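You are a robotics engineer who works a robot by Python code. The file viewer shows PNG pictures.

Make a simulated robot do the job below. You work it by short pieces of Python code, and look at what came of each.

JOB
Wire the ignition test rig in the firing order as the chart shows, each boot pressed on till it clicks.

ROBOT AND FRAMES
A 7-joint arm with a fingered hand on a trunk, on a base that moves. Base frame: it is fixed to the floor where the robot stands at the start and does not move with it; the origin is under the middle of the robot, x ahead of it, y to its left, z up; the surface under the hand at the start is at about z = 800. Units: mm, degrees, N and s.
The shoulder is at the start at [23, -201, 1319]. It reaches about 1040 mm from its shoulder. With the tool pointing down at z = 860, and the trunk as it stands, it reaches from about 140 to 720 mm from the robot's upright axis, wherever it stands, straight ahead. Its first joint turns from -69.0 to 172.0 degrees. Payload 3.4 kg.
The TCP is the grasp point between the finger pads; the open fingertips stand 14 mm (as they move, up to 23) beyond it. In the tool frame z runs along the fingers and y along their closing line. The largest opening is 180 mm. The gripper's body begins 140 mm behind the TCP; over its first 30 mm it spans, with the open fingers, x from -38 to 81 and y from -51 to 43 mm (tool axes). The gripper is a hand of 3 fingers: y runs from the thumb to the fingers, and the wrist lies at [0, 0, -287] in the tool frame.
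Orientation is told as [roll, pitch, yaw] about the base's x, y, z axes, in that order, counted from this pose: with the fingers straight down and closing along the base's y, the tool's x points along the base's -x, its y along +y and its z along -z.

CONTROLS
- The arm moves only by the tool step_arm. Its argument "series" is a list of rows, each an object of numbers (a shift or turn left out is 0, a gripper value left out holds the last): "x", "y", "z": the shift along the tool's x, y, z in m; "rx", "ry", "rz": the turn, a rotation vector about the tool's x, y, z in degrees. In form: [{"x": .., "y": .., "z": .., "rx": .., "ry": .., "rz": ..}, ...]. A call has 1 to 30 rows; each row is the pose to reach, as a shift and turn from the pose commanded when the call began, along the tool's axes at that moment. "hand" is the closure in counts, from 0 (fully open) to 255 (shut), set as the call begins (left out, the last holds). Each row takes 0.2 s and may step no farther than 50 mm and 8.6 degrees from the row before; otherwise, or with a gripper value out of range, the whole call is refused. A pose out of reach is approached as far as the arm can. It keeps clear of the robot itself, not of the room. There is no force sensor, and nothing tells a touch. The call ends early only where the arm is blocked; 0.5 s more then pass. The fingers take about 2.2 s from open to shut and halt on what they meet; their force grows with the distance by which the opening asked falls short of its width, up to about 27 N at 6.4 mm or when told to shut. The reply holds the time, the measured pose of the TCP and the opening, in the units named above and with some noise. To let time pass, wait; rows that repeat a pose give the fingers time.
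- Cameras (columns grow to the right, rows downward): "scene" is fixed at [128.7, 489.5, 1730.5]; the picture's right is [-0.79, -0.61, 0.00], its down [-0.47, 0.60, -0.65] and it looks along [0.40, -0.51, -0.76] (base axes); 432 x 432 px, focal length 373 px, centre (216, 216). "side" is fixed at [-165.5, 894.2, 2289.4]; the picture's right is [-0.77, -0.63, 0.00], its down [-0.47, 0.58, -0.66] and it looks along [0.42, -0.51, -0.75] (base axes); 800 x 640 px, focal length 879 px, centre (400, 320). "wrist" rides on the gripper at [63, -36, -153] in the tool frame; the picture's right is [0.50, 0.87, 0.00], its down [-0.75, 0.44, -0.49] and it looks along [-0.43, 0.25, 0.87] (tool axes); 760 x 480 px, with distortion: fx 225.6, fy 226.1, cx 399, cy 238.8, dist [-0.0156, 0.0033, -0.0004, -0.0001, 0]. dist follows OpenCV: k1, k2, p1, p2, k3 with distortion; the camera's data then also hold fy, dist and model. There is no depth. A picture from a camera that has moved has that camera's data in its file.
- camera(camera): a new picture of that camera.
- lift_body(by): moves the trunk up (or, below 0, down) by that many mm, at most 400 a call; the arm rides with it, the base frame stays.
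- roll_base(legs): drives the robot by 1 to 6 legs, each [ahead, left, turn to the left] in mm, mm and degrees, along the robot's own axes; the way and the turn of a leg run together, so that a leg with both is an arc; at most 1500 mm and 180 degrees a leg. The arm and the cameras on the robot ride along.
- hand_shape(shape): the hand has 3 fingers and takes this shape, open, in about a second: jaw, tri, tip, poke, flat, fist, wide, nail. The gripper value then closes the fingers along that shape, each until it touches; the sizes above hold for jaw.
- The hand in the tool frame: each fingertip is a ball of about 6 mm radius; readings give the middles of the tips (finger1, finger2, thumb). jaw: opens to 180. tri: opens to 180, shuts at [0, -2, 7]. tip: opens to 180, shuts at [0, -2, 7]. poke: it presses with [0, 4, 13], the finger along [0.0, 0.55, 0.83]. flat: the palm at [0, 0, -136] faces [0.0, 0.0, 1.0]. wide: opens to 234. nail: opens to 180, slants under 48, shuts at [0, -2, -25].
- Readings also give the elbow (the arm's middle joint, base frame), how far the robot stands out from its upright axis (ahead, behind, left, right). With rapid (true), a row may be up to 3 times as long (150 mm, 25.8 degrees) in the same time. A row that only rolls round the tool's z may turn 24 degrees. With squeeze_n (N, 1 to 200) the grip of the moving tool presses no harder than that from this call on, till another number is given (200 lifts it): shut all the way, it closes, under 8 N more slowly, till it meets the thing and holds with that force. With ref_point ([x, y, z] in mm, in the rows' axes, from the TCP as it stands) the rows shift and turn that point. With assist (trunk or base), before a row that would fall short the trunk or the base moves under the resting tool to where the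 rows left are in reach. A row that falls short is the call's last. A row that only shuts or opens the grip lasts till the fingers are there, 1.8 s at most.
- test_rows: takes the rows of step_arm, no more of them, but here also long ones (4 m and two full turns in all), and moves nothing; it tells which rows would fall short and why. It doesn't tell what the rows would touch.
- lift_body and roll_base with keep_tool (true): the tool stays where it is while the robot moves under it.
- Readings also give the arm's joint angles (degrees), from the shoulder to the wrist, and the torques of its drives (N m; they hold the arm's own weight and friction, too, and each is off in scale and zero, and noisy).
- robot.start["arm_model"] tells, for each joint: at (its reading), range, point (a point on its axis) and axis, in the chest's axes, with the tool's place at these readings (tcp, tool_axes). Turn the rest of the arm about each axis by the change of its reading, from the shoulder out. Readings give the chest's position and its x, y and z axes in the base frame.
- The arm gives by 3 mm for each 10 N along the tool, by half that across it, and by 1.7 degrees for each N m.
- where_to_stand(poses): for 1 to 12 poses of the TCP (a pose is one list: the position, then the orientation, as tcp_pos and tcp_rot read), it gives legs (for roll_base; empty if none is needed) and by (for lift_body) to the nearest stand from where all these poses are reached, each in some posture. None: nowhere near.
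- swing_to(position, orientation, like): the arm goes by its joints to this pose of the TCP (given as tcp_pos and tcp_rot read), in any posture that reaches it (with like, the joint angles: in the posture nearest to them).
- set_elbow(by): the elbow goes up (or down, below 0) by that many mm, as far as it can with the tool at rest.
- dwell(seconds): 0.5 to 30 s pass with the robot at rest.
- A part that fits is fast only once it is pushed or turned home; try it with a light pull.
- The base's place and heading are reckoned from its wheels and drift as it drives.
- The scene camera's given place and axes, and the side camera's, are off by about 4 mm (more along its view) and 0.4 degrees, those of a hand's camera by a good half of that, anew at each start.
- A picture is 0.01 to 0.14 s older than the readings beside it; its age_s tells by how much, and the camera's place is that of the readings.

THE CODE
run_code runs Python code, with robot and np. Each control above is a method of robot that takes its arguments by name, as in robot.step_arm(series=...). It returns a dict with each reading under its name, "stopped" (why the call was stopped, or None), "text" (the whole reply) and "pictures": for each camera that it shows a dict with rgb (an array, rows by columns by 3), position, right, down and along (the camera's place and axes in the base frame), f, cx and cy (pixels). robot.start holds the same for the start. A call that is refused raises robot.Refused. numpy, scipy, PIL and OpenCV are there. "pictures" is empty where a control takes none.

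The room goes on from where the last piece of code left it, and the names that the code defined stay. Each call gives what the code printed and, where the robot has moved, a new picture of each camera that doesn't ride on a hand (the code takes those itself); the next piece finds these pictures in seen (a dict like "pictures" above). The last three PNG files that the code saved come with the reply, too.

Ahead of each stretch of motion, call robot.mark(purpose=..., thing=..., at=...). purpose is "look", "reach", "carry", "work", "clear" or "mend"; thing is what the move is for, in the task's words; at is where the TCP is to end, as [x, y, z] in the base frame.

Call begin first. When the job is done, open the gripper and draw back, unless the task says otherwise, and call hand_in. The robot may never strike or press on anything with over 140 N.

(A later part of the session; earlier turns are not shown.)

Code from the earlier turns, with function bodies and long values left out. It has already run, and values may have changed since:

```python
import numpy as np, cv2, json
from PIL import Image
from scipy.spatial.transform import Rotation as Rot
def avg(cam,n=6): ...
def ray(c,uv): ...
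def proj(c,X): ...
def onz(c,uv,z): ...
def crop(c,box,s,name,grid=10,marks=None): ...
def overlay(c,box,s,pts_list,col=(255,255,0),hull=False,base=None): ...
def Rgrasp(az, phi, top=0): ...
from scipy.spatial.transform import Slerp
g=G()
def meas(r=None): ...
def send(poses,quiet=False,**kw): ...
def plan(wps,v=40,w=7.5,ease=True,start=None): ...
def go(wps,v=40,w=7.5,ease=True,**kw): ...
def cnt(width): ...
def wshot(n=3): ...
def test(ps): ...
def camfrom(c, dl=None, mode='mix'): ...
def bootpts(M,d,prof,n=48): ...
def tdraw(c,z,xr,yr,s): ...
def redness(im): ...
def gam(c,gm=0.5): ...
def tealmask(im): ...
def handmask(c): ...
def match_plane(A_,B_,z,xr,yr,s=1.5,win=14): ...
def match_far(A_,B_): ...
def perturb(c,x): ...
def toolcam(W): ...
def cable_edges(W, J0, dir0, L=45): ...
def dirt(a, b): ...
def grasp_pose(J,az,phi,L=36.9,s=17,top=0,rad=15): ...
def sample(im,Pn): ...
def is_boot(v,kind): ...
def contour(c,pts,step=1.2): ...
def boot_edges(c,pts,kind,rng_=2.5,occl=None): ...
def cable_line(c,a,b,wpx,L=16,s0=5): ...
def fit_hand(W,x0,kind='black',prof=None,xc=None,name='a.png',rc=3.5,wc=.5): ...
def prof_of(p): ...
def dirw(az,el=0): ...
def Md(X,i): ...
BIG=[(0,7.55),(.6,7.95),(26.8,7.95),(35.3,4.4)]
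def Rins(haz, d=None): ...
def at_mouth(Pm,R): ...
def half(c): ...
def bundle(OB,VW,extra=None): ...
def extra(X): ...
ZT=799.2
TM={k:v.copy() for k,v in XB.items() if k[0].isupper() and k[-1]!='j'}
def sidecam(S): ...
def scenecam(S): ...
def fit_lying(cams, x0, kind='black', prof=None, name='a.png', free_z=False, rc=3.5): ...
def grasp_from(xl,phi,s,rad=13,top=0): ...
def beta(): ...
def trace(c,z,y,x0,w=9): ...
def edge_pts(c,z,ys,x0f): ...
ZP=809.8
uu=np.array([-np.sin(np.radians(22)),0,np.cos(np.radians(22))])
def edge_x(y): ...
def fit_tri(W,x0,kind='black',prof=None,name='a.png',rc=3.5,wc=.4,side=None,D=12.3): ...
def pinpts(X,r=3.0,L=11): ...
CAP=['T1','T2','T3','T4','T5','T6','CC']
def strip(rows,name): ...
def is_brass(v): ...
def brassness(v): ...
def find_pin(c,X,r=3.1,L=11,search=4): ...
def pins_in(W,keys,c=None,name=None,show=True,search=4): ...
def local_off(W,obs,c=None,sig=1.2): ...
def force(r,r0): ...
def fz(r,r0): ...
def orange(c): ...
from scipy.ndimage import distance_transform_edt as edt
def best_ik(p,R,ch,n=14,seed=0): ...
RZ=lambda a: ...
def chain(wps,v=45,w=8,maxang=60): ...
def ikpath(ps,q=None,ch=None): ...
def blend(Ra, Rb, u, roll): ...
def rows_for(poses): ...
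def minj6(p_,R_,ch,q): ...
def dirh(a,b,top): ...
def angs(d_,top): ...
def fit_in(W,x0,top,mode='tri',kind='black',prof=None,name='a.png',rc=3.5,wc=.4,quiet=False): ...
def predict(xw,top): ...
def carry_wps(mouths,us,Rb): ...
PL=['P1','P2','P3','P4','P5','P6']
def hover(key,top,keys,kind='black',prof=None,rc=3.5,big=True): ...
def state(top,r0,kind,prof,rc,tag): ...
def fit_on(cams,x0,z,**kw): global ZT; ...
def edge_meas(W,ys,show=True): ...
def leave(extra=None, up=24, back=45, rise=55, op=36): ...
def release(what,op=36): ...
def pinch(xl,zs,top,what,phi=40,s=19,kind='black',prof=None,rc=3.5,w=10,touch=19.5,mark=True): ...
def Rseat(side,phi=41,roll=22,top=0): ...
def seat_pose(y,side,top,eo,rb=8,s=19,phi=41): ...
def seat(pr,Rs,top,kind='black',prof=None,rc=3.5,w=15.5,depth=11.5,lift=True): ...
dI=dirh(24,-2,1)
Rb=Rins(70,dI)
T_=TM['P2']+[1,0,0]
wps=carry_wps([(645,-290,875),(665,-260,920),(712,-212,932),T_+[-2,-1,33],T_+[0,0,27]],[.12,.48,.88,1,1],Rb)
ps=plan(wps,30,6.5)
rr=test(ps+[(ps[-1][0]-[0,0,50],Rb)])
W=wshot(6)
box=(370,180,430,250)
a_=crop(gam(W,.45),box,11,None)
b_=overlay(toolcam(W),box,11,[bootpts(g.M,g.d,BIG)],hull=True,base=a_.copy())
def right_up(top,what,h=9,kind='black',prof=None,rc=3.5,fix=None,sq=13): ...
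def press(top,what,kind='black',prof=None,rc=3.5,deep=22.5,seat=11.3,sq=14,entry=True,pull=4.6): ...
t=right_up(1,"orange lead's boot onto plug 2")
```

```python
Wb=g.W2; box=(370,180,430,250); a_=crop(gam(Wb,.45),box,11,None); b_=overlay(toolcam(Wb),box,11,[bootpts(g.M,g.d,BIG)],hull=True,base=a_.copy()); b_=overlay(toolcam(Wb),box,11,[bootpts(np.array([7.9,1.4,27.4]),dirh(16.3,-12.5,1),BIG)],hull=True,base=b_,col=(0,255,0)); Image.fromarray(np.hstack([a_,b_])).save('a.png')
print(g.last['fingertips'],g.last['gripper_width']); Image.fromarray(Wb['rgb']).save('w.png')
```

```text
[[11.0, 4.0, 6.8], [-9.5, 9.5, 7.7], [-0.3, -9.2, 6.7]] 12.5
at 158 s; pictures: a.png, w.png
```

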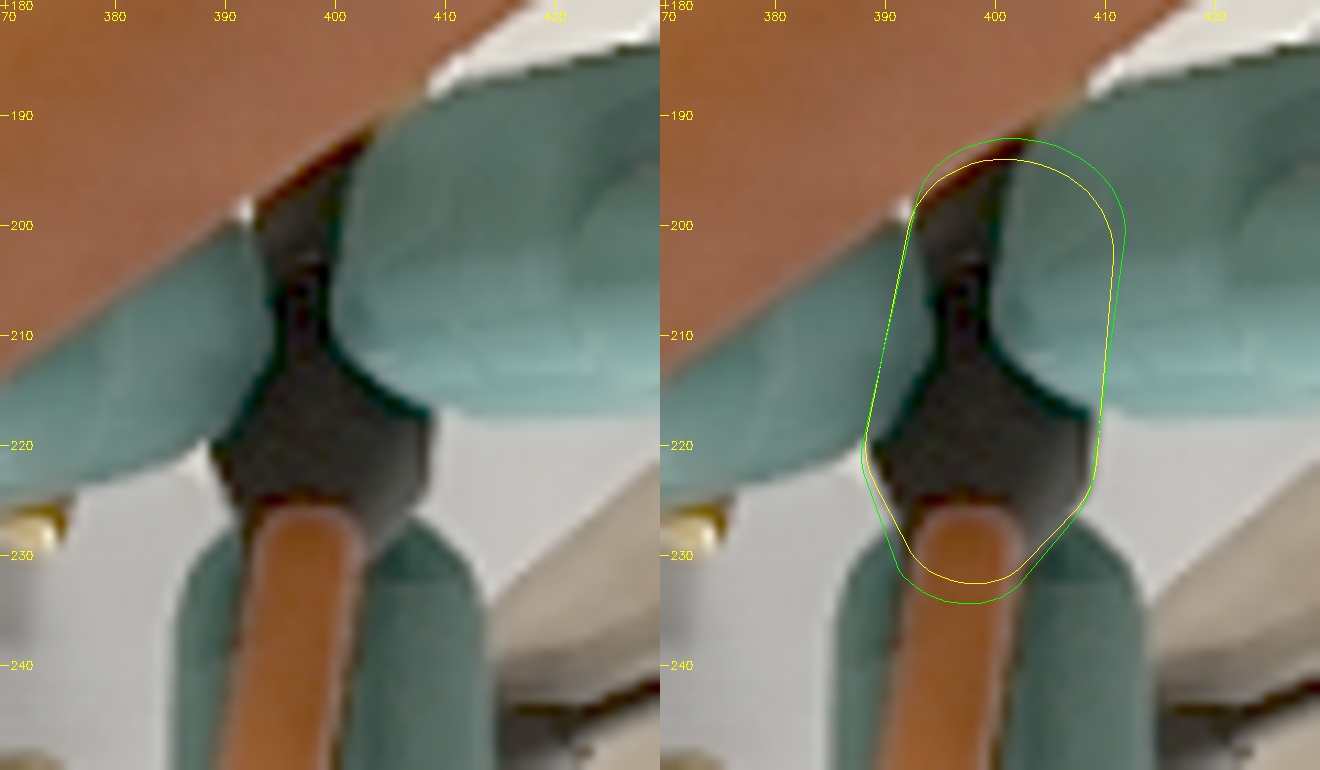

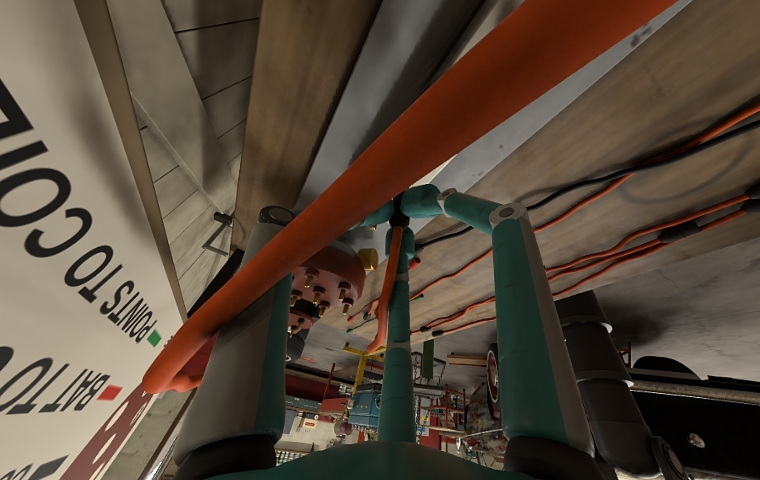

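```python
g.M=np.array([7.7,1.5,29.0]); g.bx=np.r_[g.M,15,-11]; g.d=dirh(15,-11,1)
pm,Rm=meas(); g.mo=(pm+g.p)/2+Rm@g.M; print(g.mo-g.tgt,Rm@g.d)
print(press(1,"orange lead's boot onto plug 2",deep=23.5))
```

```text
[-0.8410768   1.33732832  7.61866588] [-0.01596115  0.02924022 -0.99944497]
in err [-0.4  1.1  3.5] F [-0.6 -1.8  4.2] mouth [-1.2  6.1  0.1] M [ 1.8  3.2 29.6] [ 4. -3.] w 12.5 rms 0.2 0
home err [ 1.1 -1.  10.8] F [-2.2 -3.1 18.5] mouth [  0.7  -0.3 -12. ] M [ 5.8  3.  28. ] [ 16. -11.] w 13.1 rms 0.2 27
pull err [ 1.   0.  -1.4] F [-1.6  1.5 -5.7] mouth [ 0.7 -0.9 -8.9] M [ 7.5  2.8 28.1] [ 16. -11.] w 12.4 rms 0.24 27
True
at 163 s; pictures: scene, side, a.png
```

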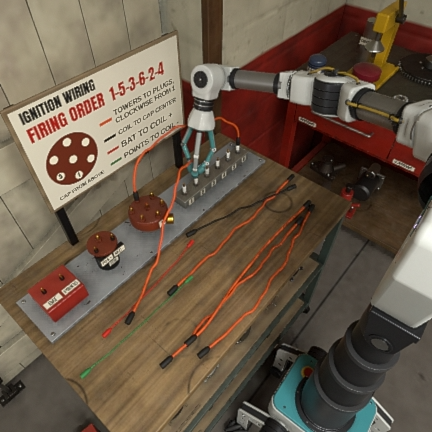

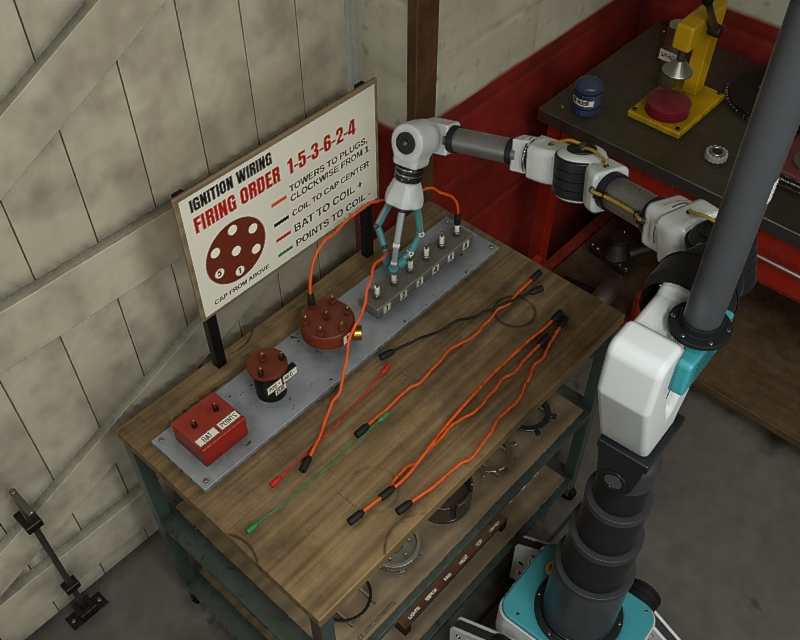

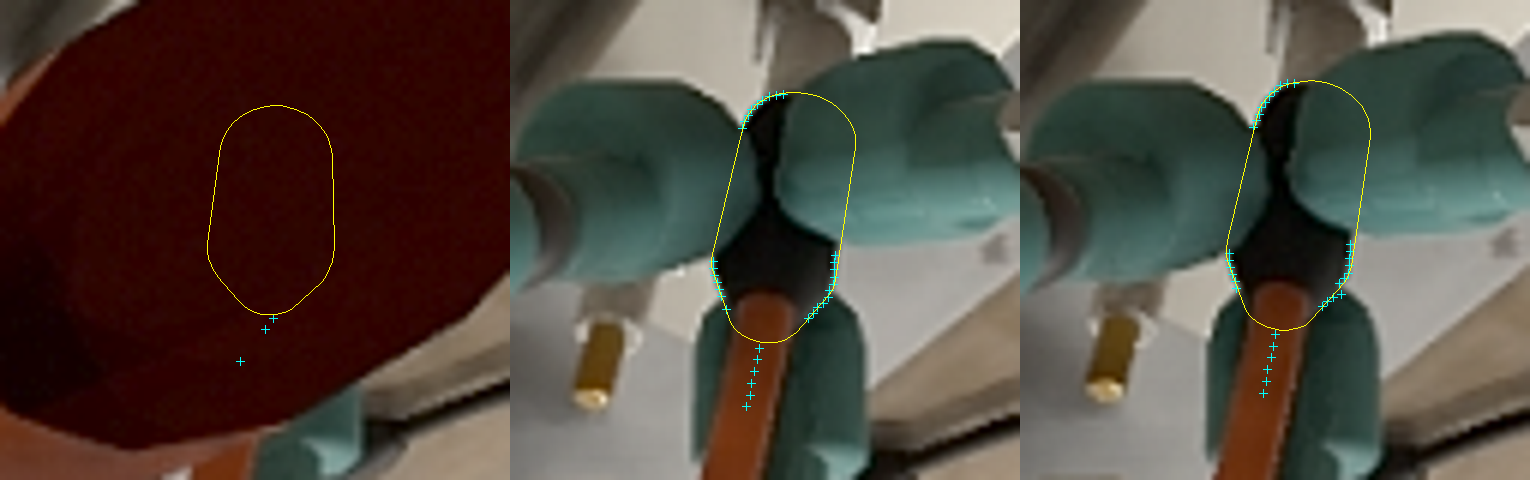

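```python
g.done+=['P2']
R_=g.RA; p_=g.pA-[0,0,10]
robot.mark(purpose="clear",thing="orange lead's boot on plug 2",at=[660,-225,985])
send([(p_,R_),(p_,R_)],hand=cnt(36),squeeze_n=8,quiet=True)
Rn=Rgrasp(108,40,0)
wps=[(p_+[-1,-6,24],R_),(p_+[-18,-42,50],blend(R_,Rn,(.08,.03),-90)),(np.array([655,-222,985.]),blend(R_,Rn,(.25,.15),-90))]
print(np.degrees(Rot.from_matrix(R_.T@Rn).as_rotvec()))
r=go(wps,35,8)
W=wshot(2); S=avg('side',4); Cc=avg('scene',4); cs,cc,cw=sidecam(S),scenecam(Cc),camfrom(W)
crop(S,(220,170,500,500),3,'s.png',grid=20); Image.fromarray(W['rgb']).save('w.png')
```

```text
[  18.65814477  -28.69809408 -101.53459225]
t 165.7 pos [ 654.6 -222.3  985.5] err [-0.4 -0.3  0.5] rot [-0.3 -0.2 -0.3] w 36.1 stop None
  q [71.8, 47.2, -72.6, 63.6, -75.7, 87.1, -4.8] tau [25.36, 4.7, 9.33, 2.94, 1.52, -0.12, 0.06] elbow [342.8, -462.3, 1239.4] tips [[21.5, 12.4, 6.9], [-21.3, 12.0, 6.9], [0.0, -24.5, 7.0]] chest [55.9, -6.1, 1318.7]
at 166 s; pictures: scene, side, s.png, w.png
```

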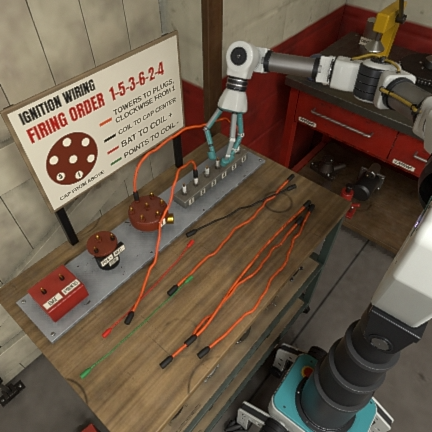

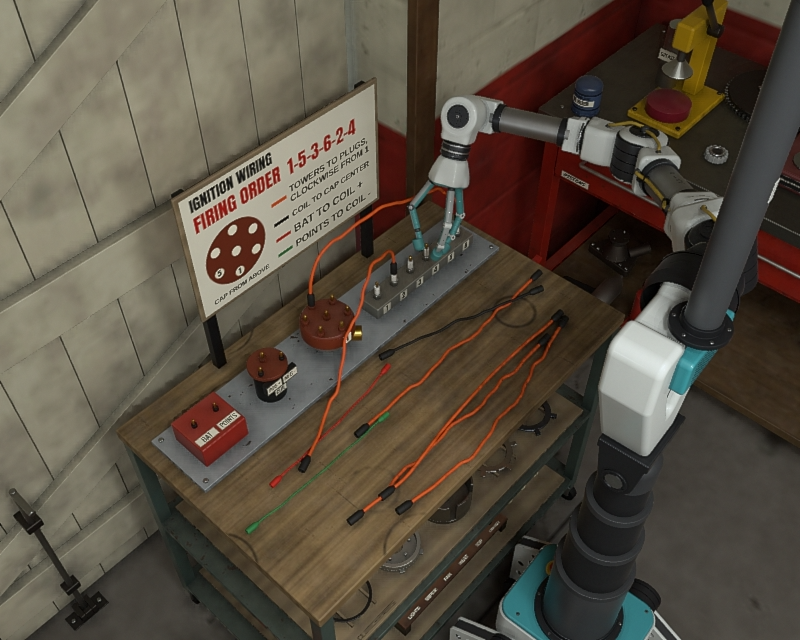

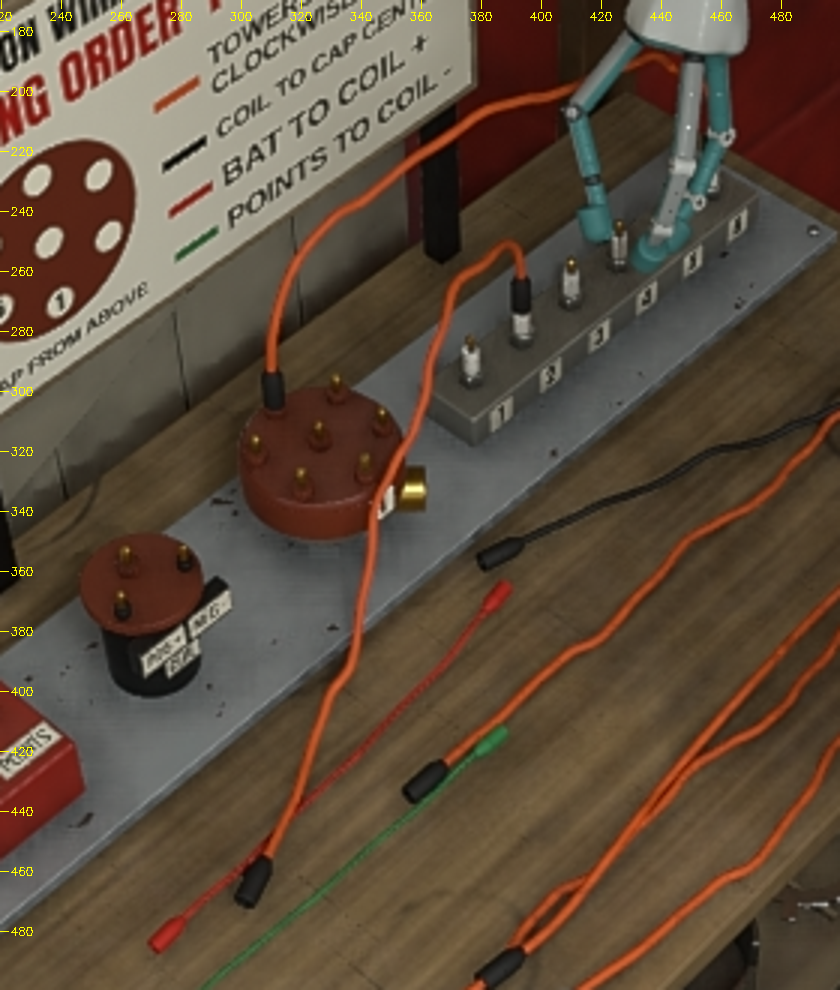

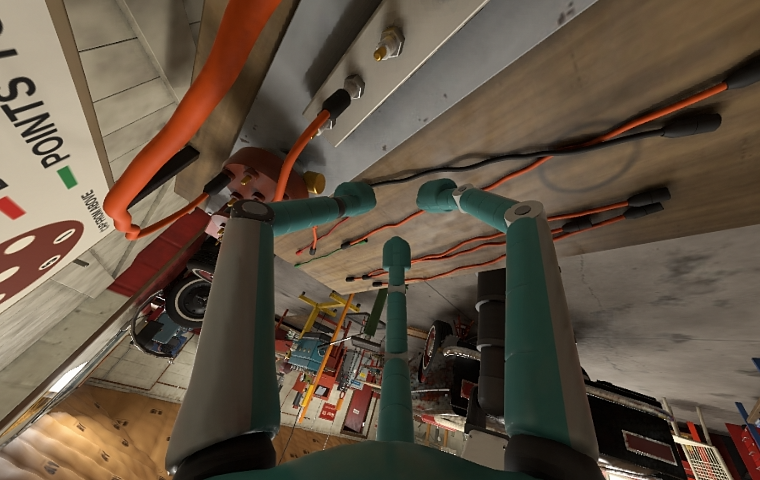

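```python
def from_side(cams,m,t,z=807.5,**kw):
    a,b=onz(cams[0],m,z),onz(cams[0],t,z); az=np.degrees(np.arctan2(*(a-b)[[1,0]])); return fit_lying(cams,[a[0],a[1],z,az,0],**kw)
def hover_pose(xl,top,zs=None,phi=40,s=18,back=55,up=8):
    zs=ZT if zs is None else zs; xy,Rg=grasp_from(xl,phi,s,top=top); pg=np.r_[xy,zs+19.5]; return pg-Rg[:,2]*back+[0,0,up],Rg,pg
xa=from_side([cs,cc],(301,470),(308,456),free_z=True,name='b.png')
ph,Rg,pg=hover_pose(xa,0); Ra=g.R; tw=np.degrees(Rot.from_matrix(Ra.T@Rg).as_rotvec()[2])
wps=[((600,-120,1005),blend(Ra,Rg,.2,tw)),((570,40,985),blend(Ra,Rg,.55,tw)),(ph+[-4,-45,50],blend(Ra,Rg,.92,tw)),(ph,Rg)]
ps=plan(wps,42,8); print(len(ps),ph); rr=test(ps+[(pg,Rg)])
if 'every row' in rr['text']:
    robot.mark(purpose="reach",thing="the other boot of the orange lead on plug 2",at=list(pg.round()))
    r=send(ps,hand=cnt(24)); W=wshot(3); Image.fromarray(W['rgb']).resize((1140,720),Image.BICUBIC).save('w.png')
    xa2=fit_lying([camfrom(W),cs],xa,free_z=True); eo=edge_meas(W,np.arange(50,400,6))
```

```text
mouth [573.3 294.3 807.9] az,el [108.6  -2.1] tail [584.6 260.8 809.2] [28, 19]
15 [592.87569739 236.15955276 862.05331853]
every row is in reach
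fingertips at the last pose, as now bent (base frame): [[601.0, 281.0, 804.0], [561.0, 267.0, 804.0], [573.0, 296.0, 832.0]]
t 169.3 pos [591.4 238.2 861.5] err [-1.5  2.  -0.6] rot [-0.1  0.1 -0.2] w 24.0 stop None
  q [54.6, 4.5, -69.4, 44.7, -75.1, 65.7, -88.3] tau [27.31, -6.13, 6.62, 5.77, 1.37, -0.22, 0.08] elbow [389.4, -201.3, 1104.3] tips [[16.0, 9.3, 7.4], [-15.9, 9.0, 7.5], [-0.2, -18.0, 7.1]] chest [56.0, -2.4, 1320.0]
mouth [573.9 293.2 806. ] az,el [109.7  -0. ] tail [585.8 260.  806.1] [34, 30]
edge 58 [-0.8 -0.8 -0.8]
at 169 s; pictures: scene, side, b.png, w.png, a.png
```

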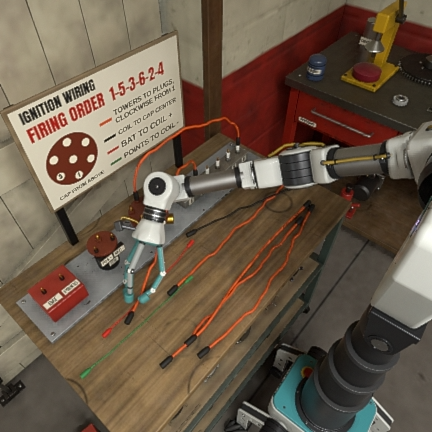

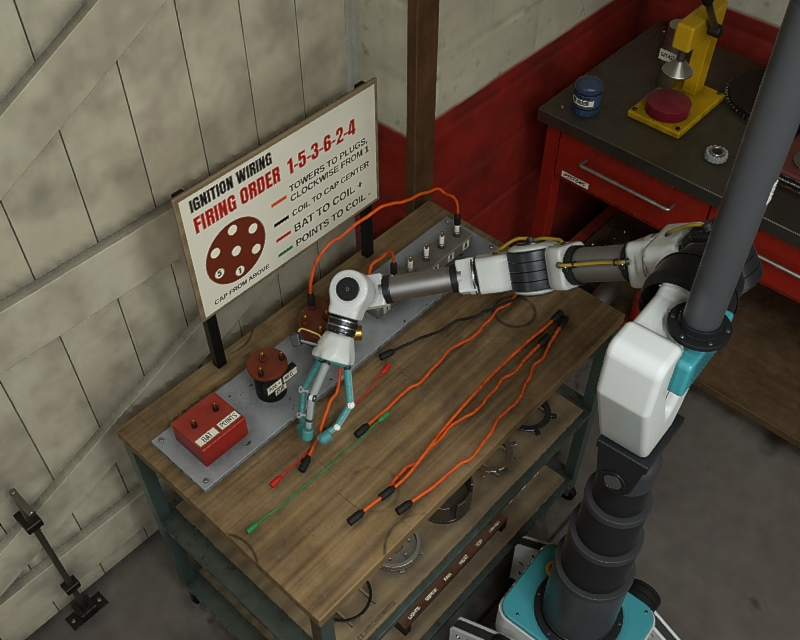

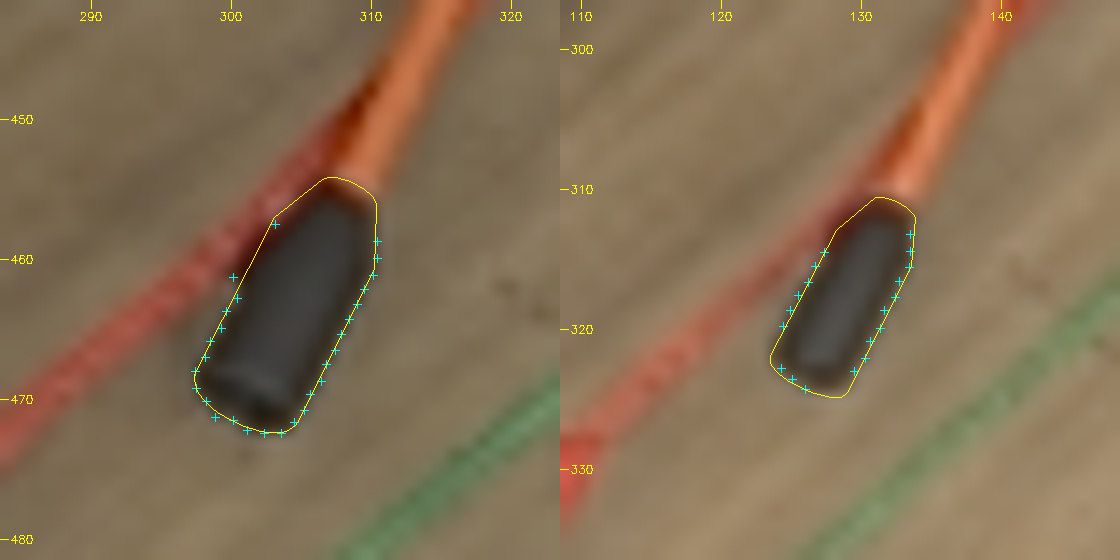

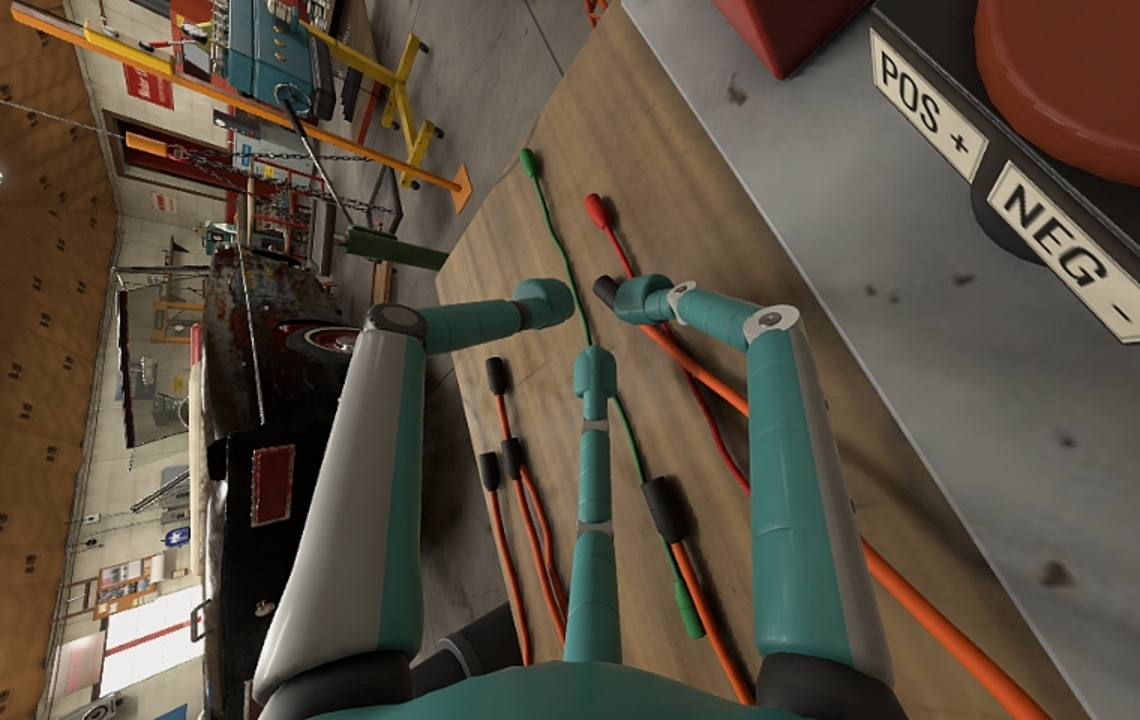

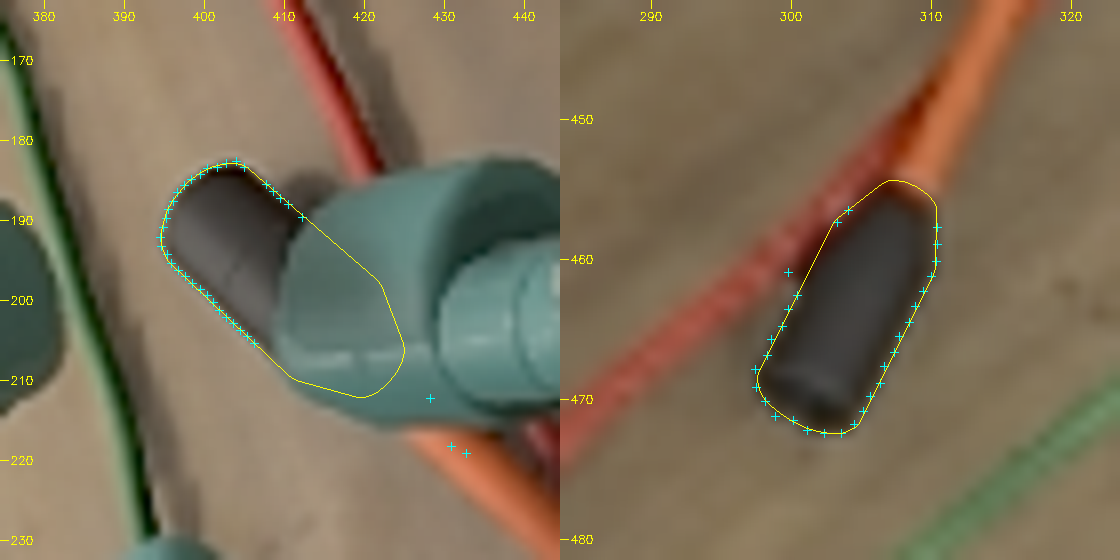

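```python
def pinch(xl,zs,top,what=None,phi=40,s=18,kind='black',prof=None,rc=3.5,w=10,touch=19.5):
    xy,Rg=grasp_from(xl,phi,s,top=top); pg=np.r_[xy,zs+touch]; Sf=Slerp([0,1],Rot.from_matrix([g.R,Rg])); d0=g.p-pg
    if what: robot.mark(purpose="reach",thing=what,at=list(pg.round()))
    ps=[(pg+d0*[a**1.5,a**1.5,a],Sf(1-a*a).as_matrix()) for a in (.78,.48,.22,.08,0)]
    r0=g.last; send(ps,quiet=True); F1=fz(g.last,r0); e1=meas()[0]-g.p; r1=g.last
    send([(pg-[0,0,z],Rg) for z in (.5,1,1.5,2,2.3,2.5)],hand=cnt(w),squeeze_n=3,quiet=True)
    pm,Rm=meas(); print('down err',e1.round(1),'then',(pm-g.p).round(1),'F',fz(g.last,r1).round(1),'w',g.last['gripper_width'],'tips z',[round(float((pm+Rm@np.array(t))[2]-zs),1) for t in g.last['fingertips']])
    W=wshot(2); g.top=top; g.Wp=W; return fit_in(W,predict(xl,top),top,'pinch',kind,prof,'a.png',rc)
xa2[2]=807
im=pinch(xa2,ZT,0)
crop(gam(g.Wp,.8),(320,150,480,290),4,'w.png')
```

```text
down err [ 1.  -0.2  0.9] then [0.  0.8 1.2] F [-0.7  0.9 -1.2] w 13.4 tips z [10.0, 8.9, 21.3]
mouth [-1.71 -5.5  22.58] pitch,yaw [41.4 -1.8] n 31 5 rms 0.2 s [17.8 18.7 10.1] dist [12.5 12.4 13.7] under [-10.  -9.]
at 173 s; pictures: scene, side, a.png, w.png
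```

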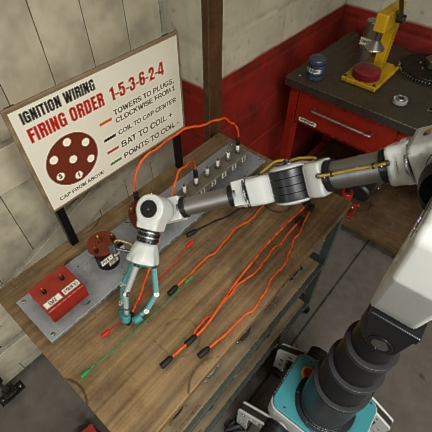

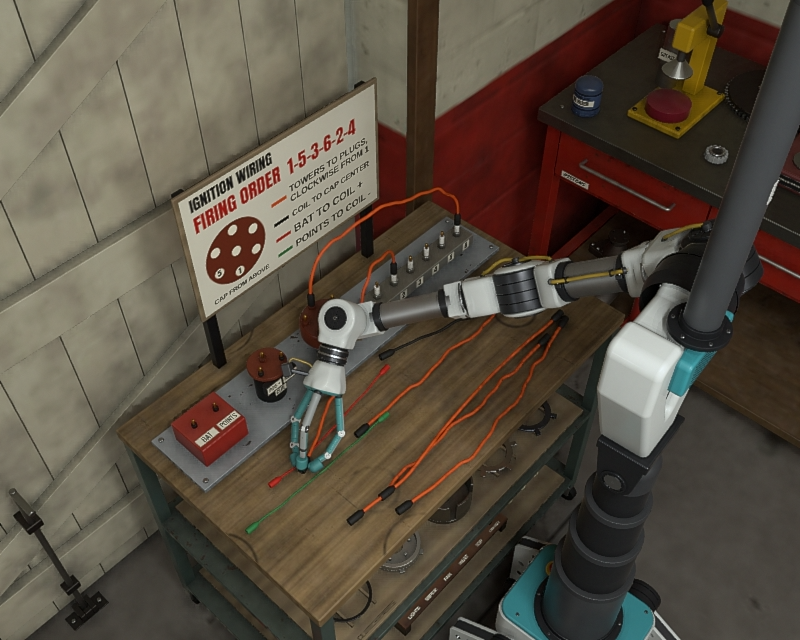

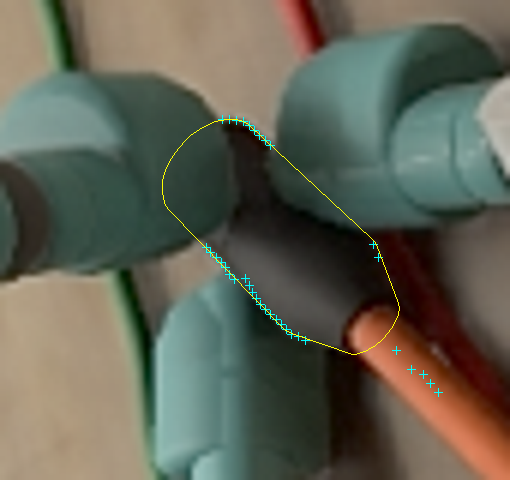

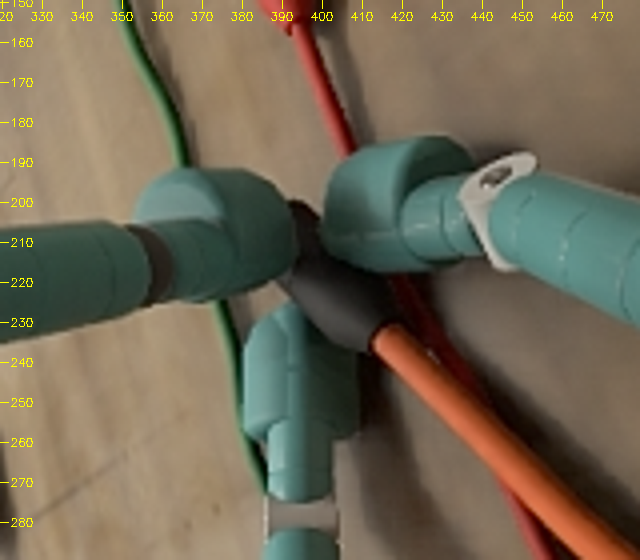

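```python
def to_edge(y,side,top,eo,what,at,via=None,lift=20,v=22,kind='black',prof=None,rc=3.5,rb=8,s=18):
    robot.mark(purpose="carry",thing=what,at=at)
    pr,Rs=seat_pose(y,side,top,eo,rb,s); Sf=Slerp([0,1],Rot.from_matrix([g.R,Rs])); p1=g.p+[0,0,lift*.6]; zc=pr[2]+10
    mids=via if via is not None else [g.p[:2]+(pr[:2]-g.p[:2])*a for a in (.3,.85)]
    us=np.linspace(.25,.92,len(mids)) if len(mids)>1 else [.6]
    wps=[(p1,g.R)]+[(np.r_[m_,zc],Sf(u_).as_matrix()) for m_,u_ in zip(mids,us)]+[(pr+uu*4,Rs)]
    ps=plan(wps,v,6); ps=[(g.p+[0,0,3],g.R)]+ps
    rr=robot.test_rows(series=rows_for(ps[::2]+[(pr-uu*12,Rs)]))
    if 'every row' not in rr['text']: print(rr['text']); return None
    send(ps,quiet=True); W=wshot(2); g.We=W; im=fit_in(W,g.bx,top,'pinch',kind,prof,'b.png',rc); pm,Rm=meas(); ax=(pm+g.p)/2+Rm@(g.M-g.d*s); e2=edge_meas(W,np.arange(y-120,y+120,5),False); e2=eo if e2 is None else e2
    want=np.array([edge_x(ax[1])+e2+.4,ax[1],ZP+rb+.5]); g.pr=g.p+(want-ax); g.Rs=Rs; dv=Rm@g.d
    print('edge',e2,'corr',(g.pr-pr).round(1),'dir',dv.round(2),'w',g.last['gripper_width'])
    return g.ne>12 and g.rms<.3 and g.last['gripper_width']>w_ok(rb) and abs(dv@dirw(87))>.96 and np.linalg.norm(g.pr-pr)<4.5
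def w_ok(rb): return 10.3 if rb>7 else 5
if to_edge(222,1,0,-.5,"the orange lead's boot, by way of the plate's edge to the tower for plug 2",[769,-20,933]): print(seat(g.pr,g.Rs,0,depth=10))
```

```text
mouth [-1.17 -3.91 23.76] pitch,yaw [36.2 -0.4] n 25 6 rms 0.23 s [17.7 19.1 11.3] dist [12.5 12.5 14.7] under [-13.  -8.]
edge 0.25 corr [-0.3  0.   0.3] dir [ 0.08  0.99 -0.08] w 12.5
seated F [-2.7 -3.4  8.6] err [-1.8 -0.6  5.4] w 16.1
mouth [-0.56 -7.96 20.69] pitch,yaw [35.9 -0.9] n 30 6 rms 0.21 s [19.5 18.8  9.4] dist [13.1 12.4 11.6] under [10. 15.]
w 15.7
mouth [-0.2  -6.78 20.7 ] pitch,yaw [29.2  2.3] n 38 6 rms 0.2 s [16.2 18.6 10.1] dist [11.8 11.6 11.5] under [10. 20.]
True
at 179 s; pictures: scene, side, b.png, a.png
```

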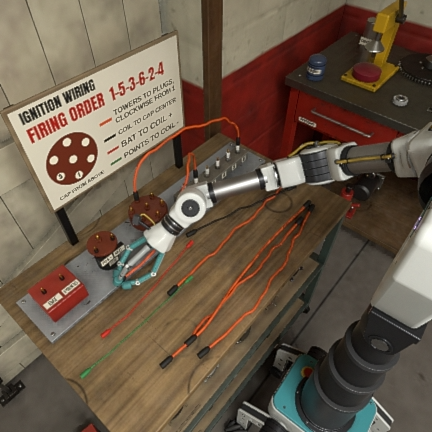

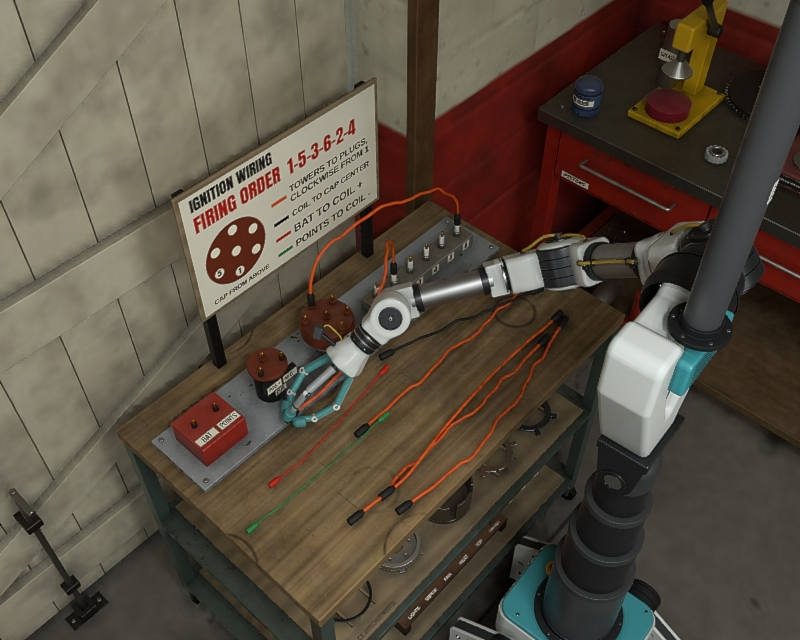

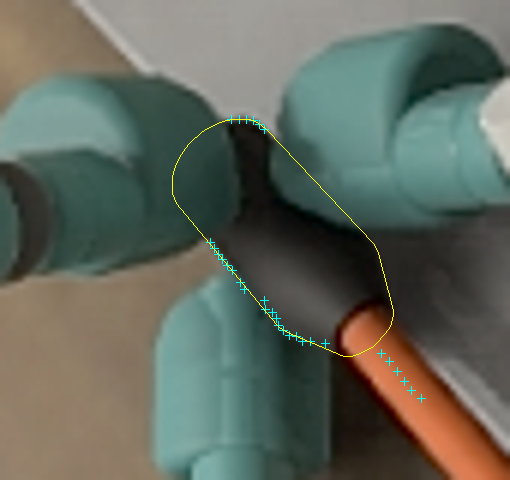

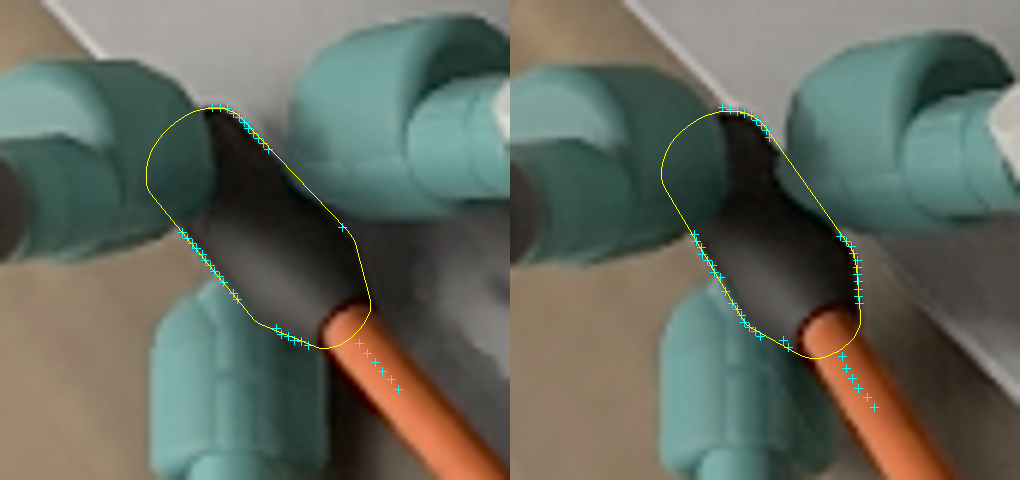

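```python
dI=dirh(24,2,0); Rb=Rins(-33,dI); T_=TM['T2']+[1,0,1]
wps=carry_wps([(660,232,880),(668,165,945),(720,55,962),T_+[-4,5,35],T_+[0,0,27]],[.12,.48,.85,1,1],Rb)
ps=plan(wps,32,6.5); print(len(ps)); rr=test(ps+[(ps[-1][0]-[0,0,50],Rb)])
if 'every row' in rr['text']:
    r=send(ps,hand=255,squeeze_n=10); W=hover('T2',0,CAP)
```

```text
17
every row is in reach
fingertips at the last pose, as now bent (base frame): [[779.0, -12.0, 914.0], [769.0, -32.0, 915.0], [761.0, -14.0, 908.0]]
t 183.3 pos [769.5 -18.4 970. ] err [ 1.1 -0.7  1.8] rot [-0.2  0.   0. ] w 0.0 stop None
  q [88.8, 9.3, -97.4, 57.7, -111.7, 80.0, -99.7] tau [30.16, -1.55, 8.35, 1.34, 0.57, -0.24, 0.15] elbow [457.3, -232.6, 1305.2] tips [[3.5, 3.0, 6.9], [-4.0, 1.7, 7.0], [0.4, -5.0, 6.7]] chest [57.2, -2.1, 1320.3]
mouth [ 0.6  -3.95 21.45] pitch,yaw [14.1  1.6] n 0 3 rms 0.05 s [15.7 15.5 14.1] dist [4.6 4.6 4.6] under [38. 31.]
  T1 [2.35 1.74] 0.94 -0.04;  T2 [0.72 0.4 ] 0.87 0.46;  T3 [2.66 1.31] 0.66 -0.22;  T4 [0.8  0.09] 0.62 0.63;  T5 [2.54 0.88] 1.0 -0.24;  CC [1.82 0.8 ] 0.91 -0.03;
off [ 1.29 -0.59  0.1 ] mouth-target [ 3.2  -0.52 29.23] axis [ 0.147 -0.092 -0.985]
at 183 s; pictures: scene, side, a.png
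```

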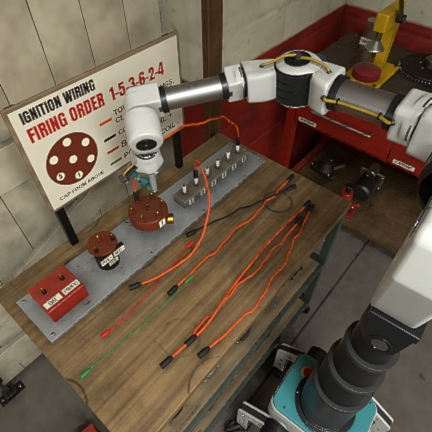

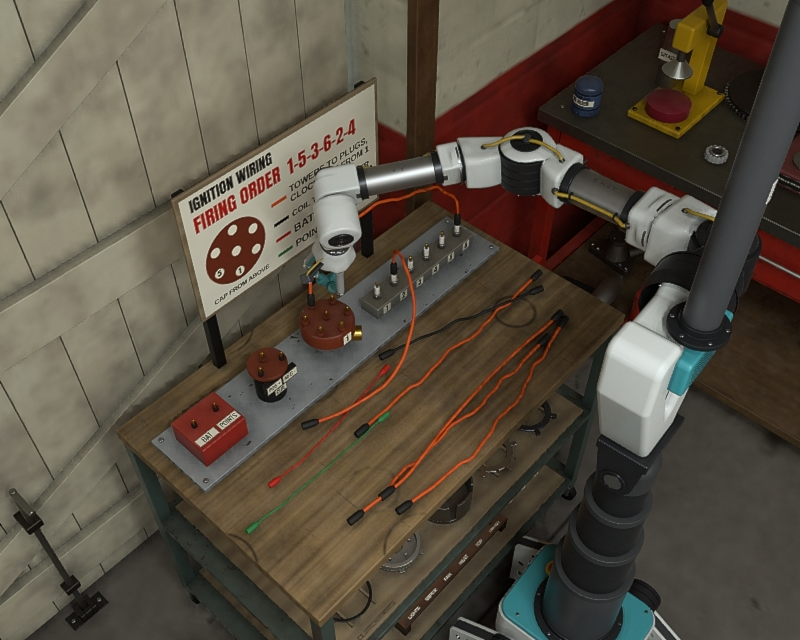

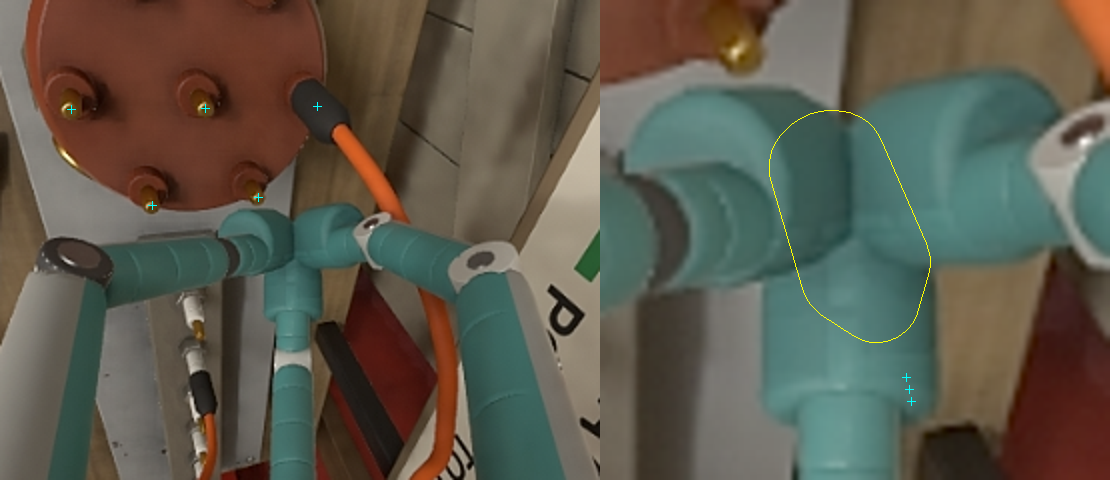

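```python
S=avg('side',4); Cc=avg('scene',4); cs,cc=sidecam(S),scenecam(Cc); W=g.W; cw=camfrom(W)
xa=from_side([cs,cc],(303,427),(318,421),free_z=True,name='b.png'); print(edge_x(xa[1]))
def trace(pts,cams,zmin=801,zmax=1200,mask=orange):
    Ds=[edt(~mask(c)) for c in cams[1:]]; out=[]
    zs=np.arange(zmin,zmax,2.); C=[];PP=[]
    for uv in pts:
        o,d=ray(cams[0],uv); P=o+d*((zs-o[2])/d[2])[:,None]; sc_=np.zeros(len(zs))
        for c,D in zip(cams[1:],Ds):
            a=proj(c,P); h,w_=D.shape; ok=(a[:,0]>0)&(a[:,0]<w_-1)&(a[:,1]>0)&(a[:,1]<h-1)&((P-c['position'])@np.array(c['along'])>0)
            sc_+=np.where(ok,np.minimum(D[np.clip(a[:,1].round().astype(int),0,h-1),np.clip(a[:,0].round().astype(int),0,w_-1)],4),2)
        C.append(sc_);PP.append(P)
    acc=C[0].copy(); bp=[]
    for i in range(1,len(C)):
        T=acc[:,None]+(np.linalg.norm(PP[i-1][:,None]-PP[i][None],axis=2)/25)**2; bp.append(T.argmin(0)); acc=T.min(0)+C[i]
    k=[acc.argmin()]
    for b in bp[::-1]: k.append(b[k[-1]])
    return np.array([PP[i][j] for i,j in enumerate(k[::-1])])
crop(cs,(280,230,460,450),4,'s.png',grid=20); Image.fromarray(W['rgb']).resize((1140,720),Image.BICUBIC).save('w.png')
```

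```text
mouth [646.9 215.4 803.7] az,el [61.9 -0.3] tail [630.3 184.2 803.9] [35, 20]
673.5070196206555
at 183 s; pictures: b.png, s.png, w.png
```

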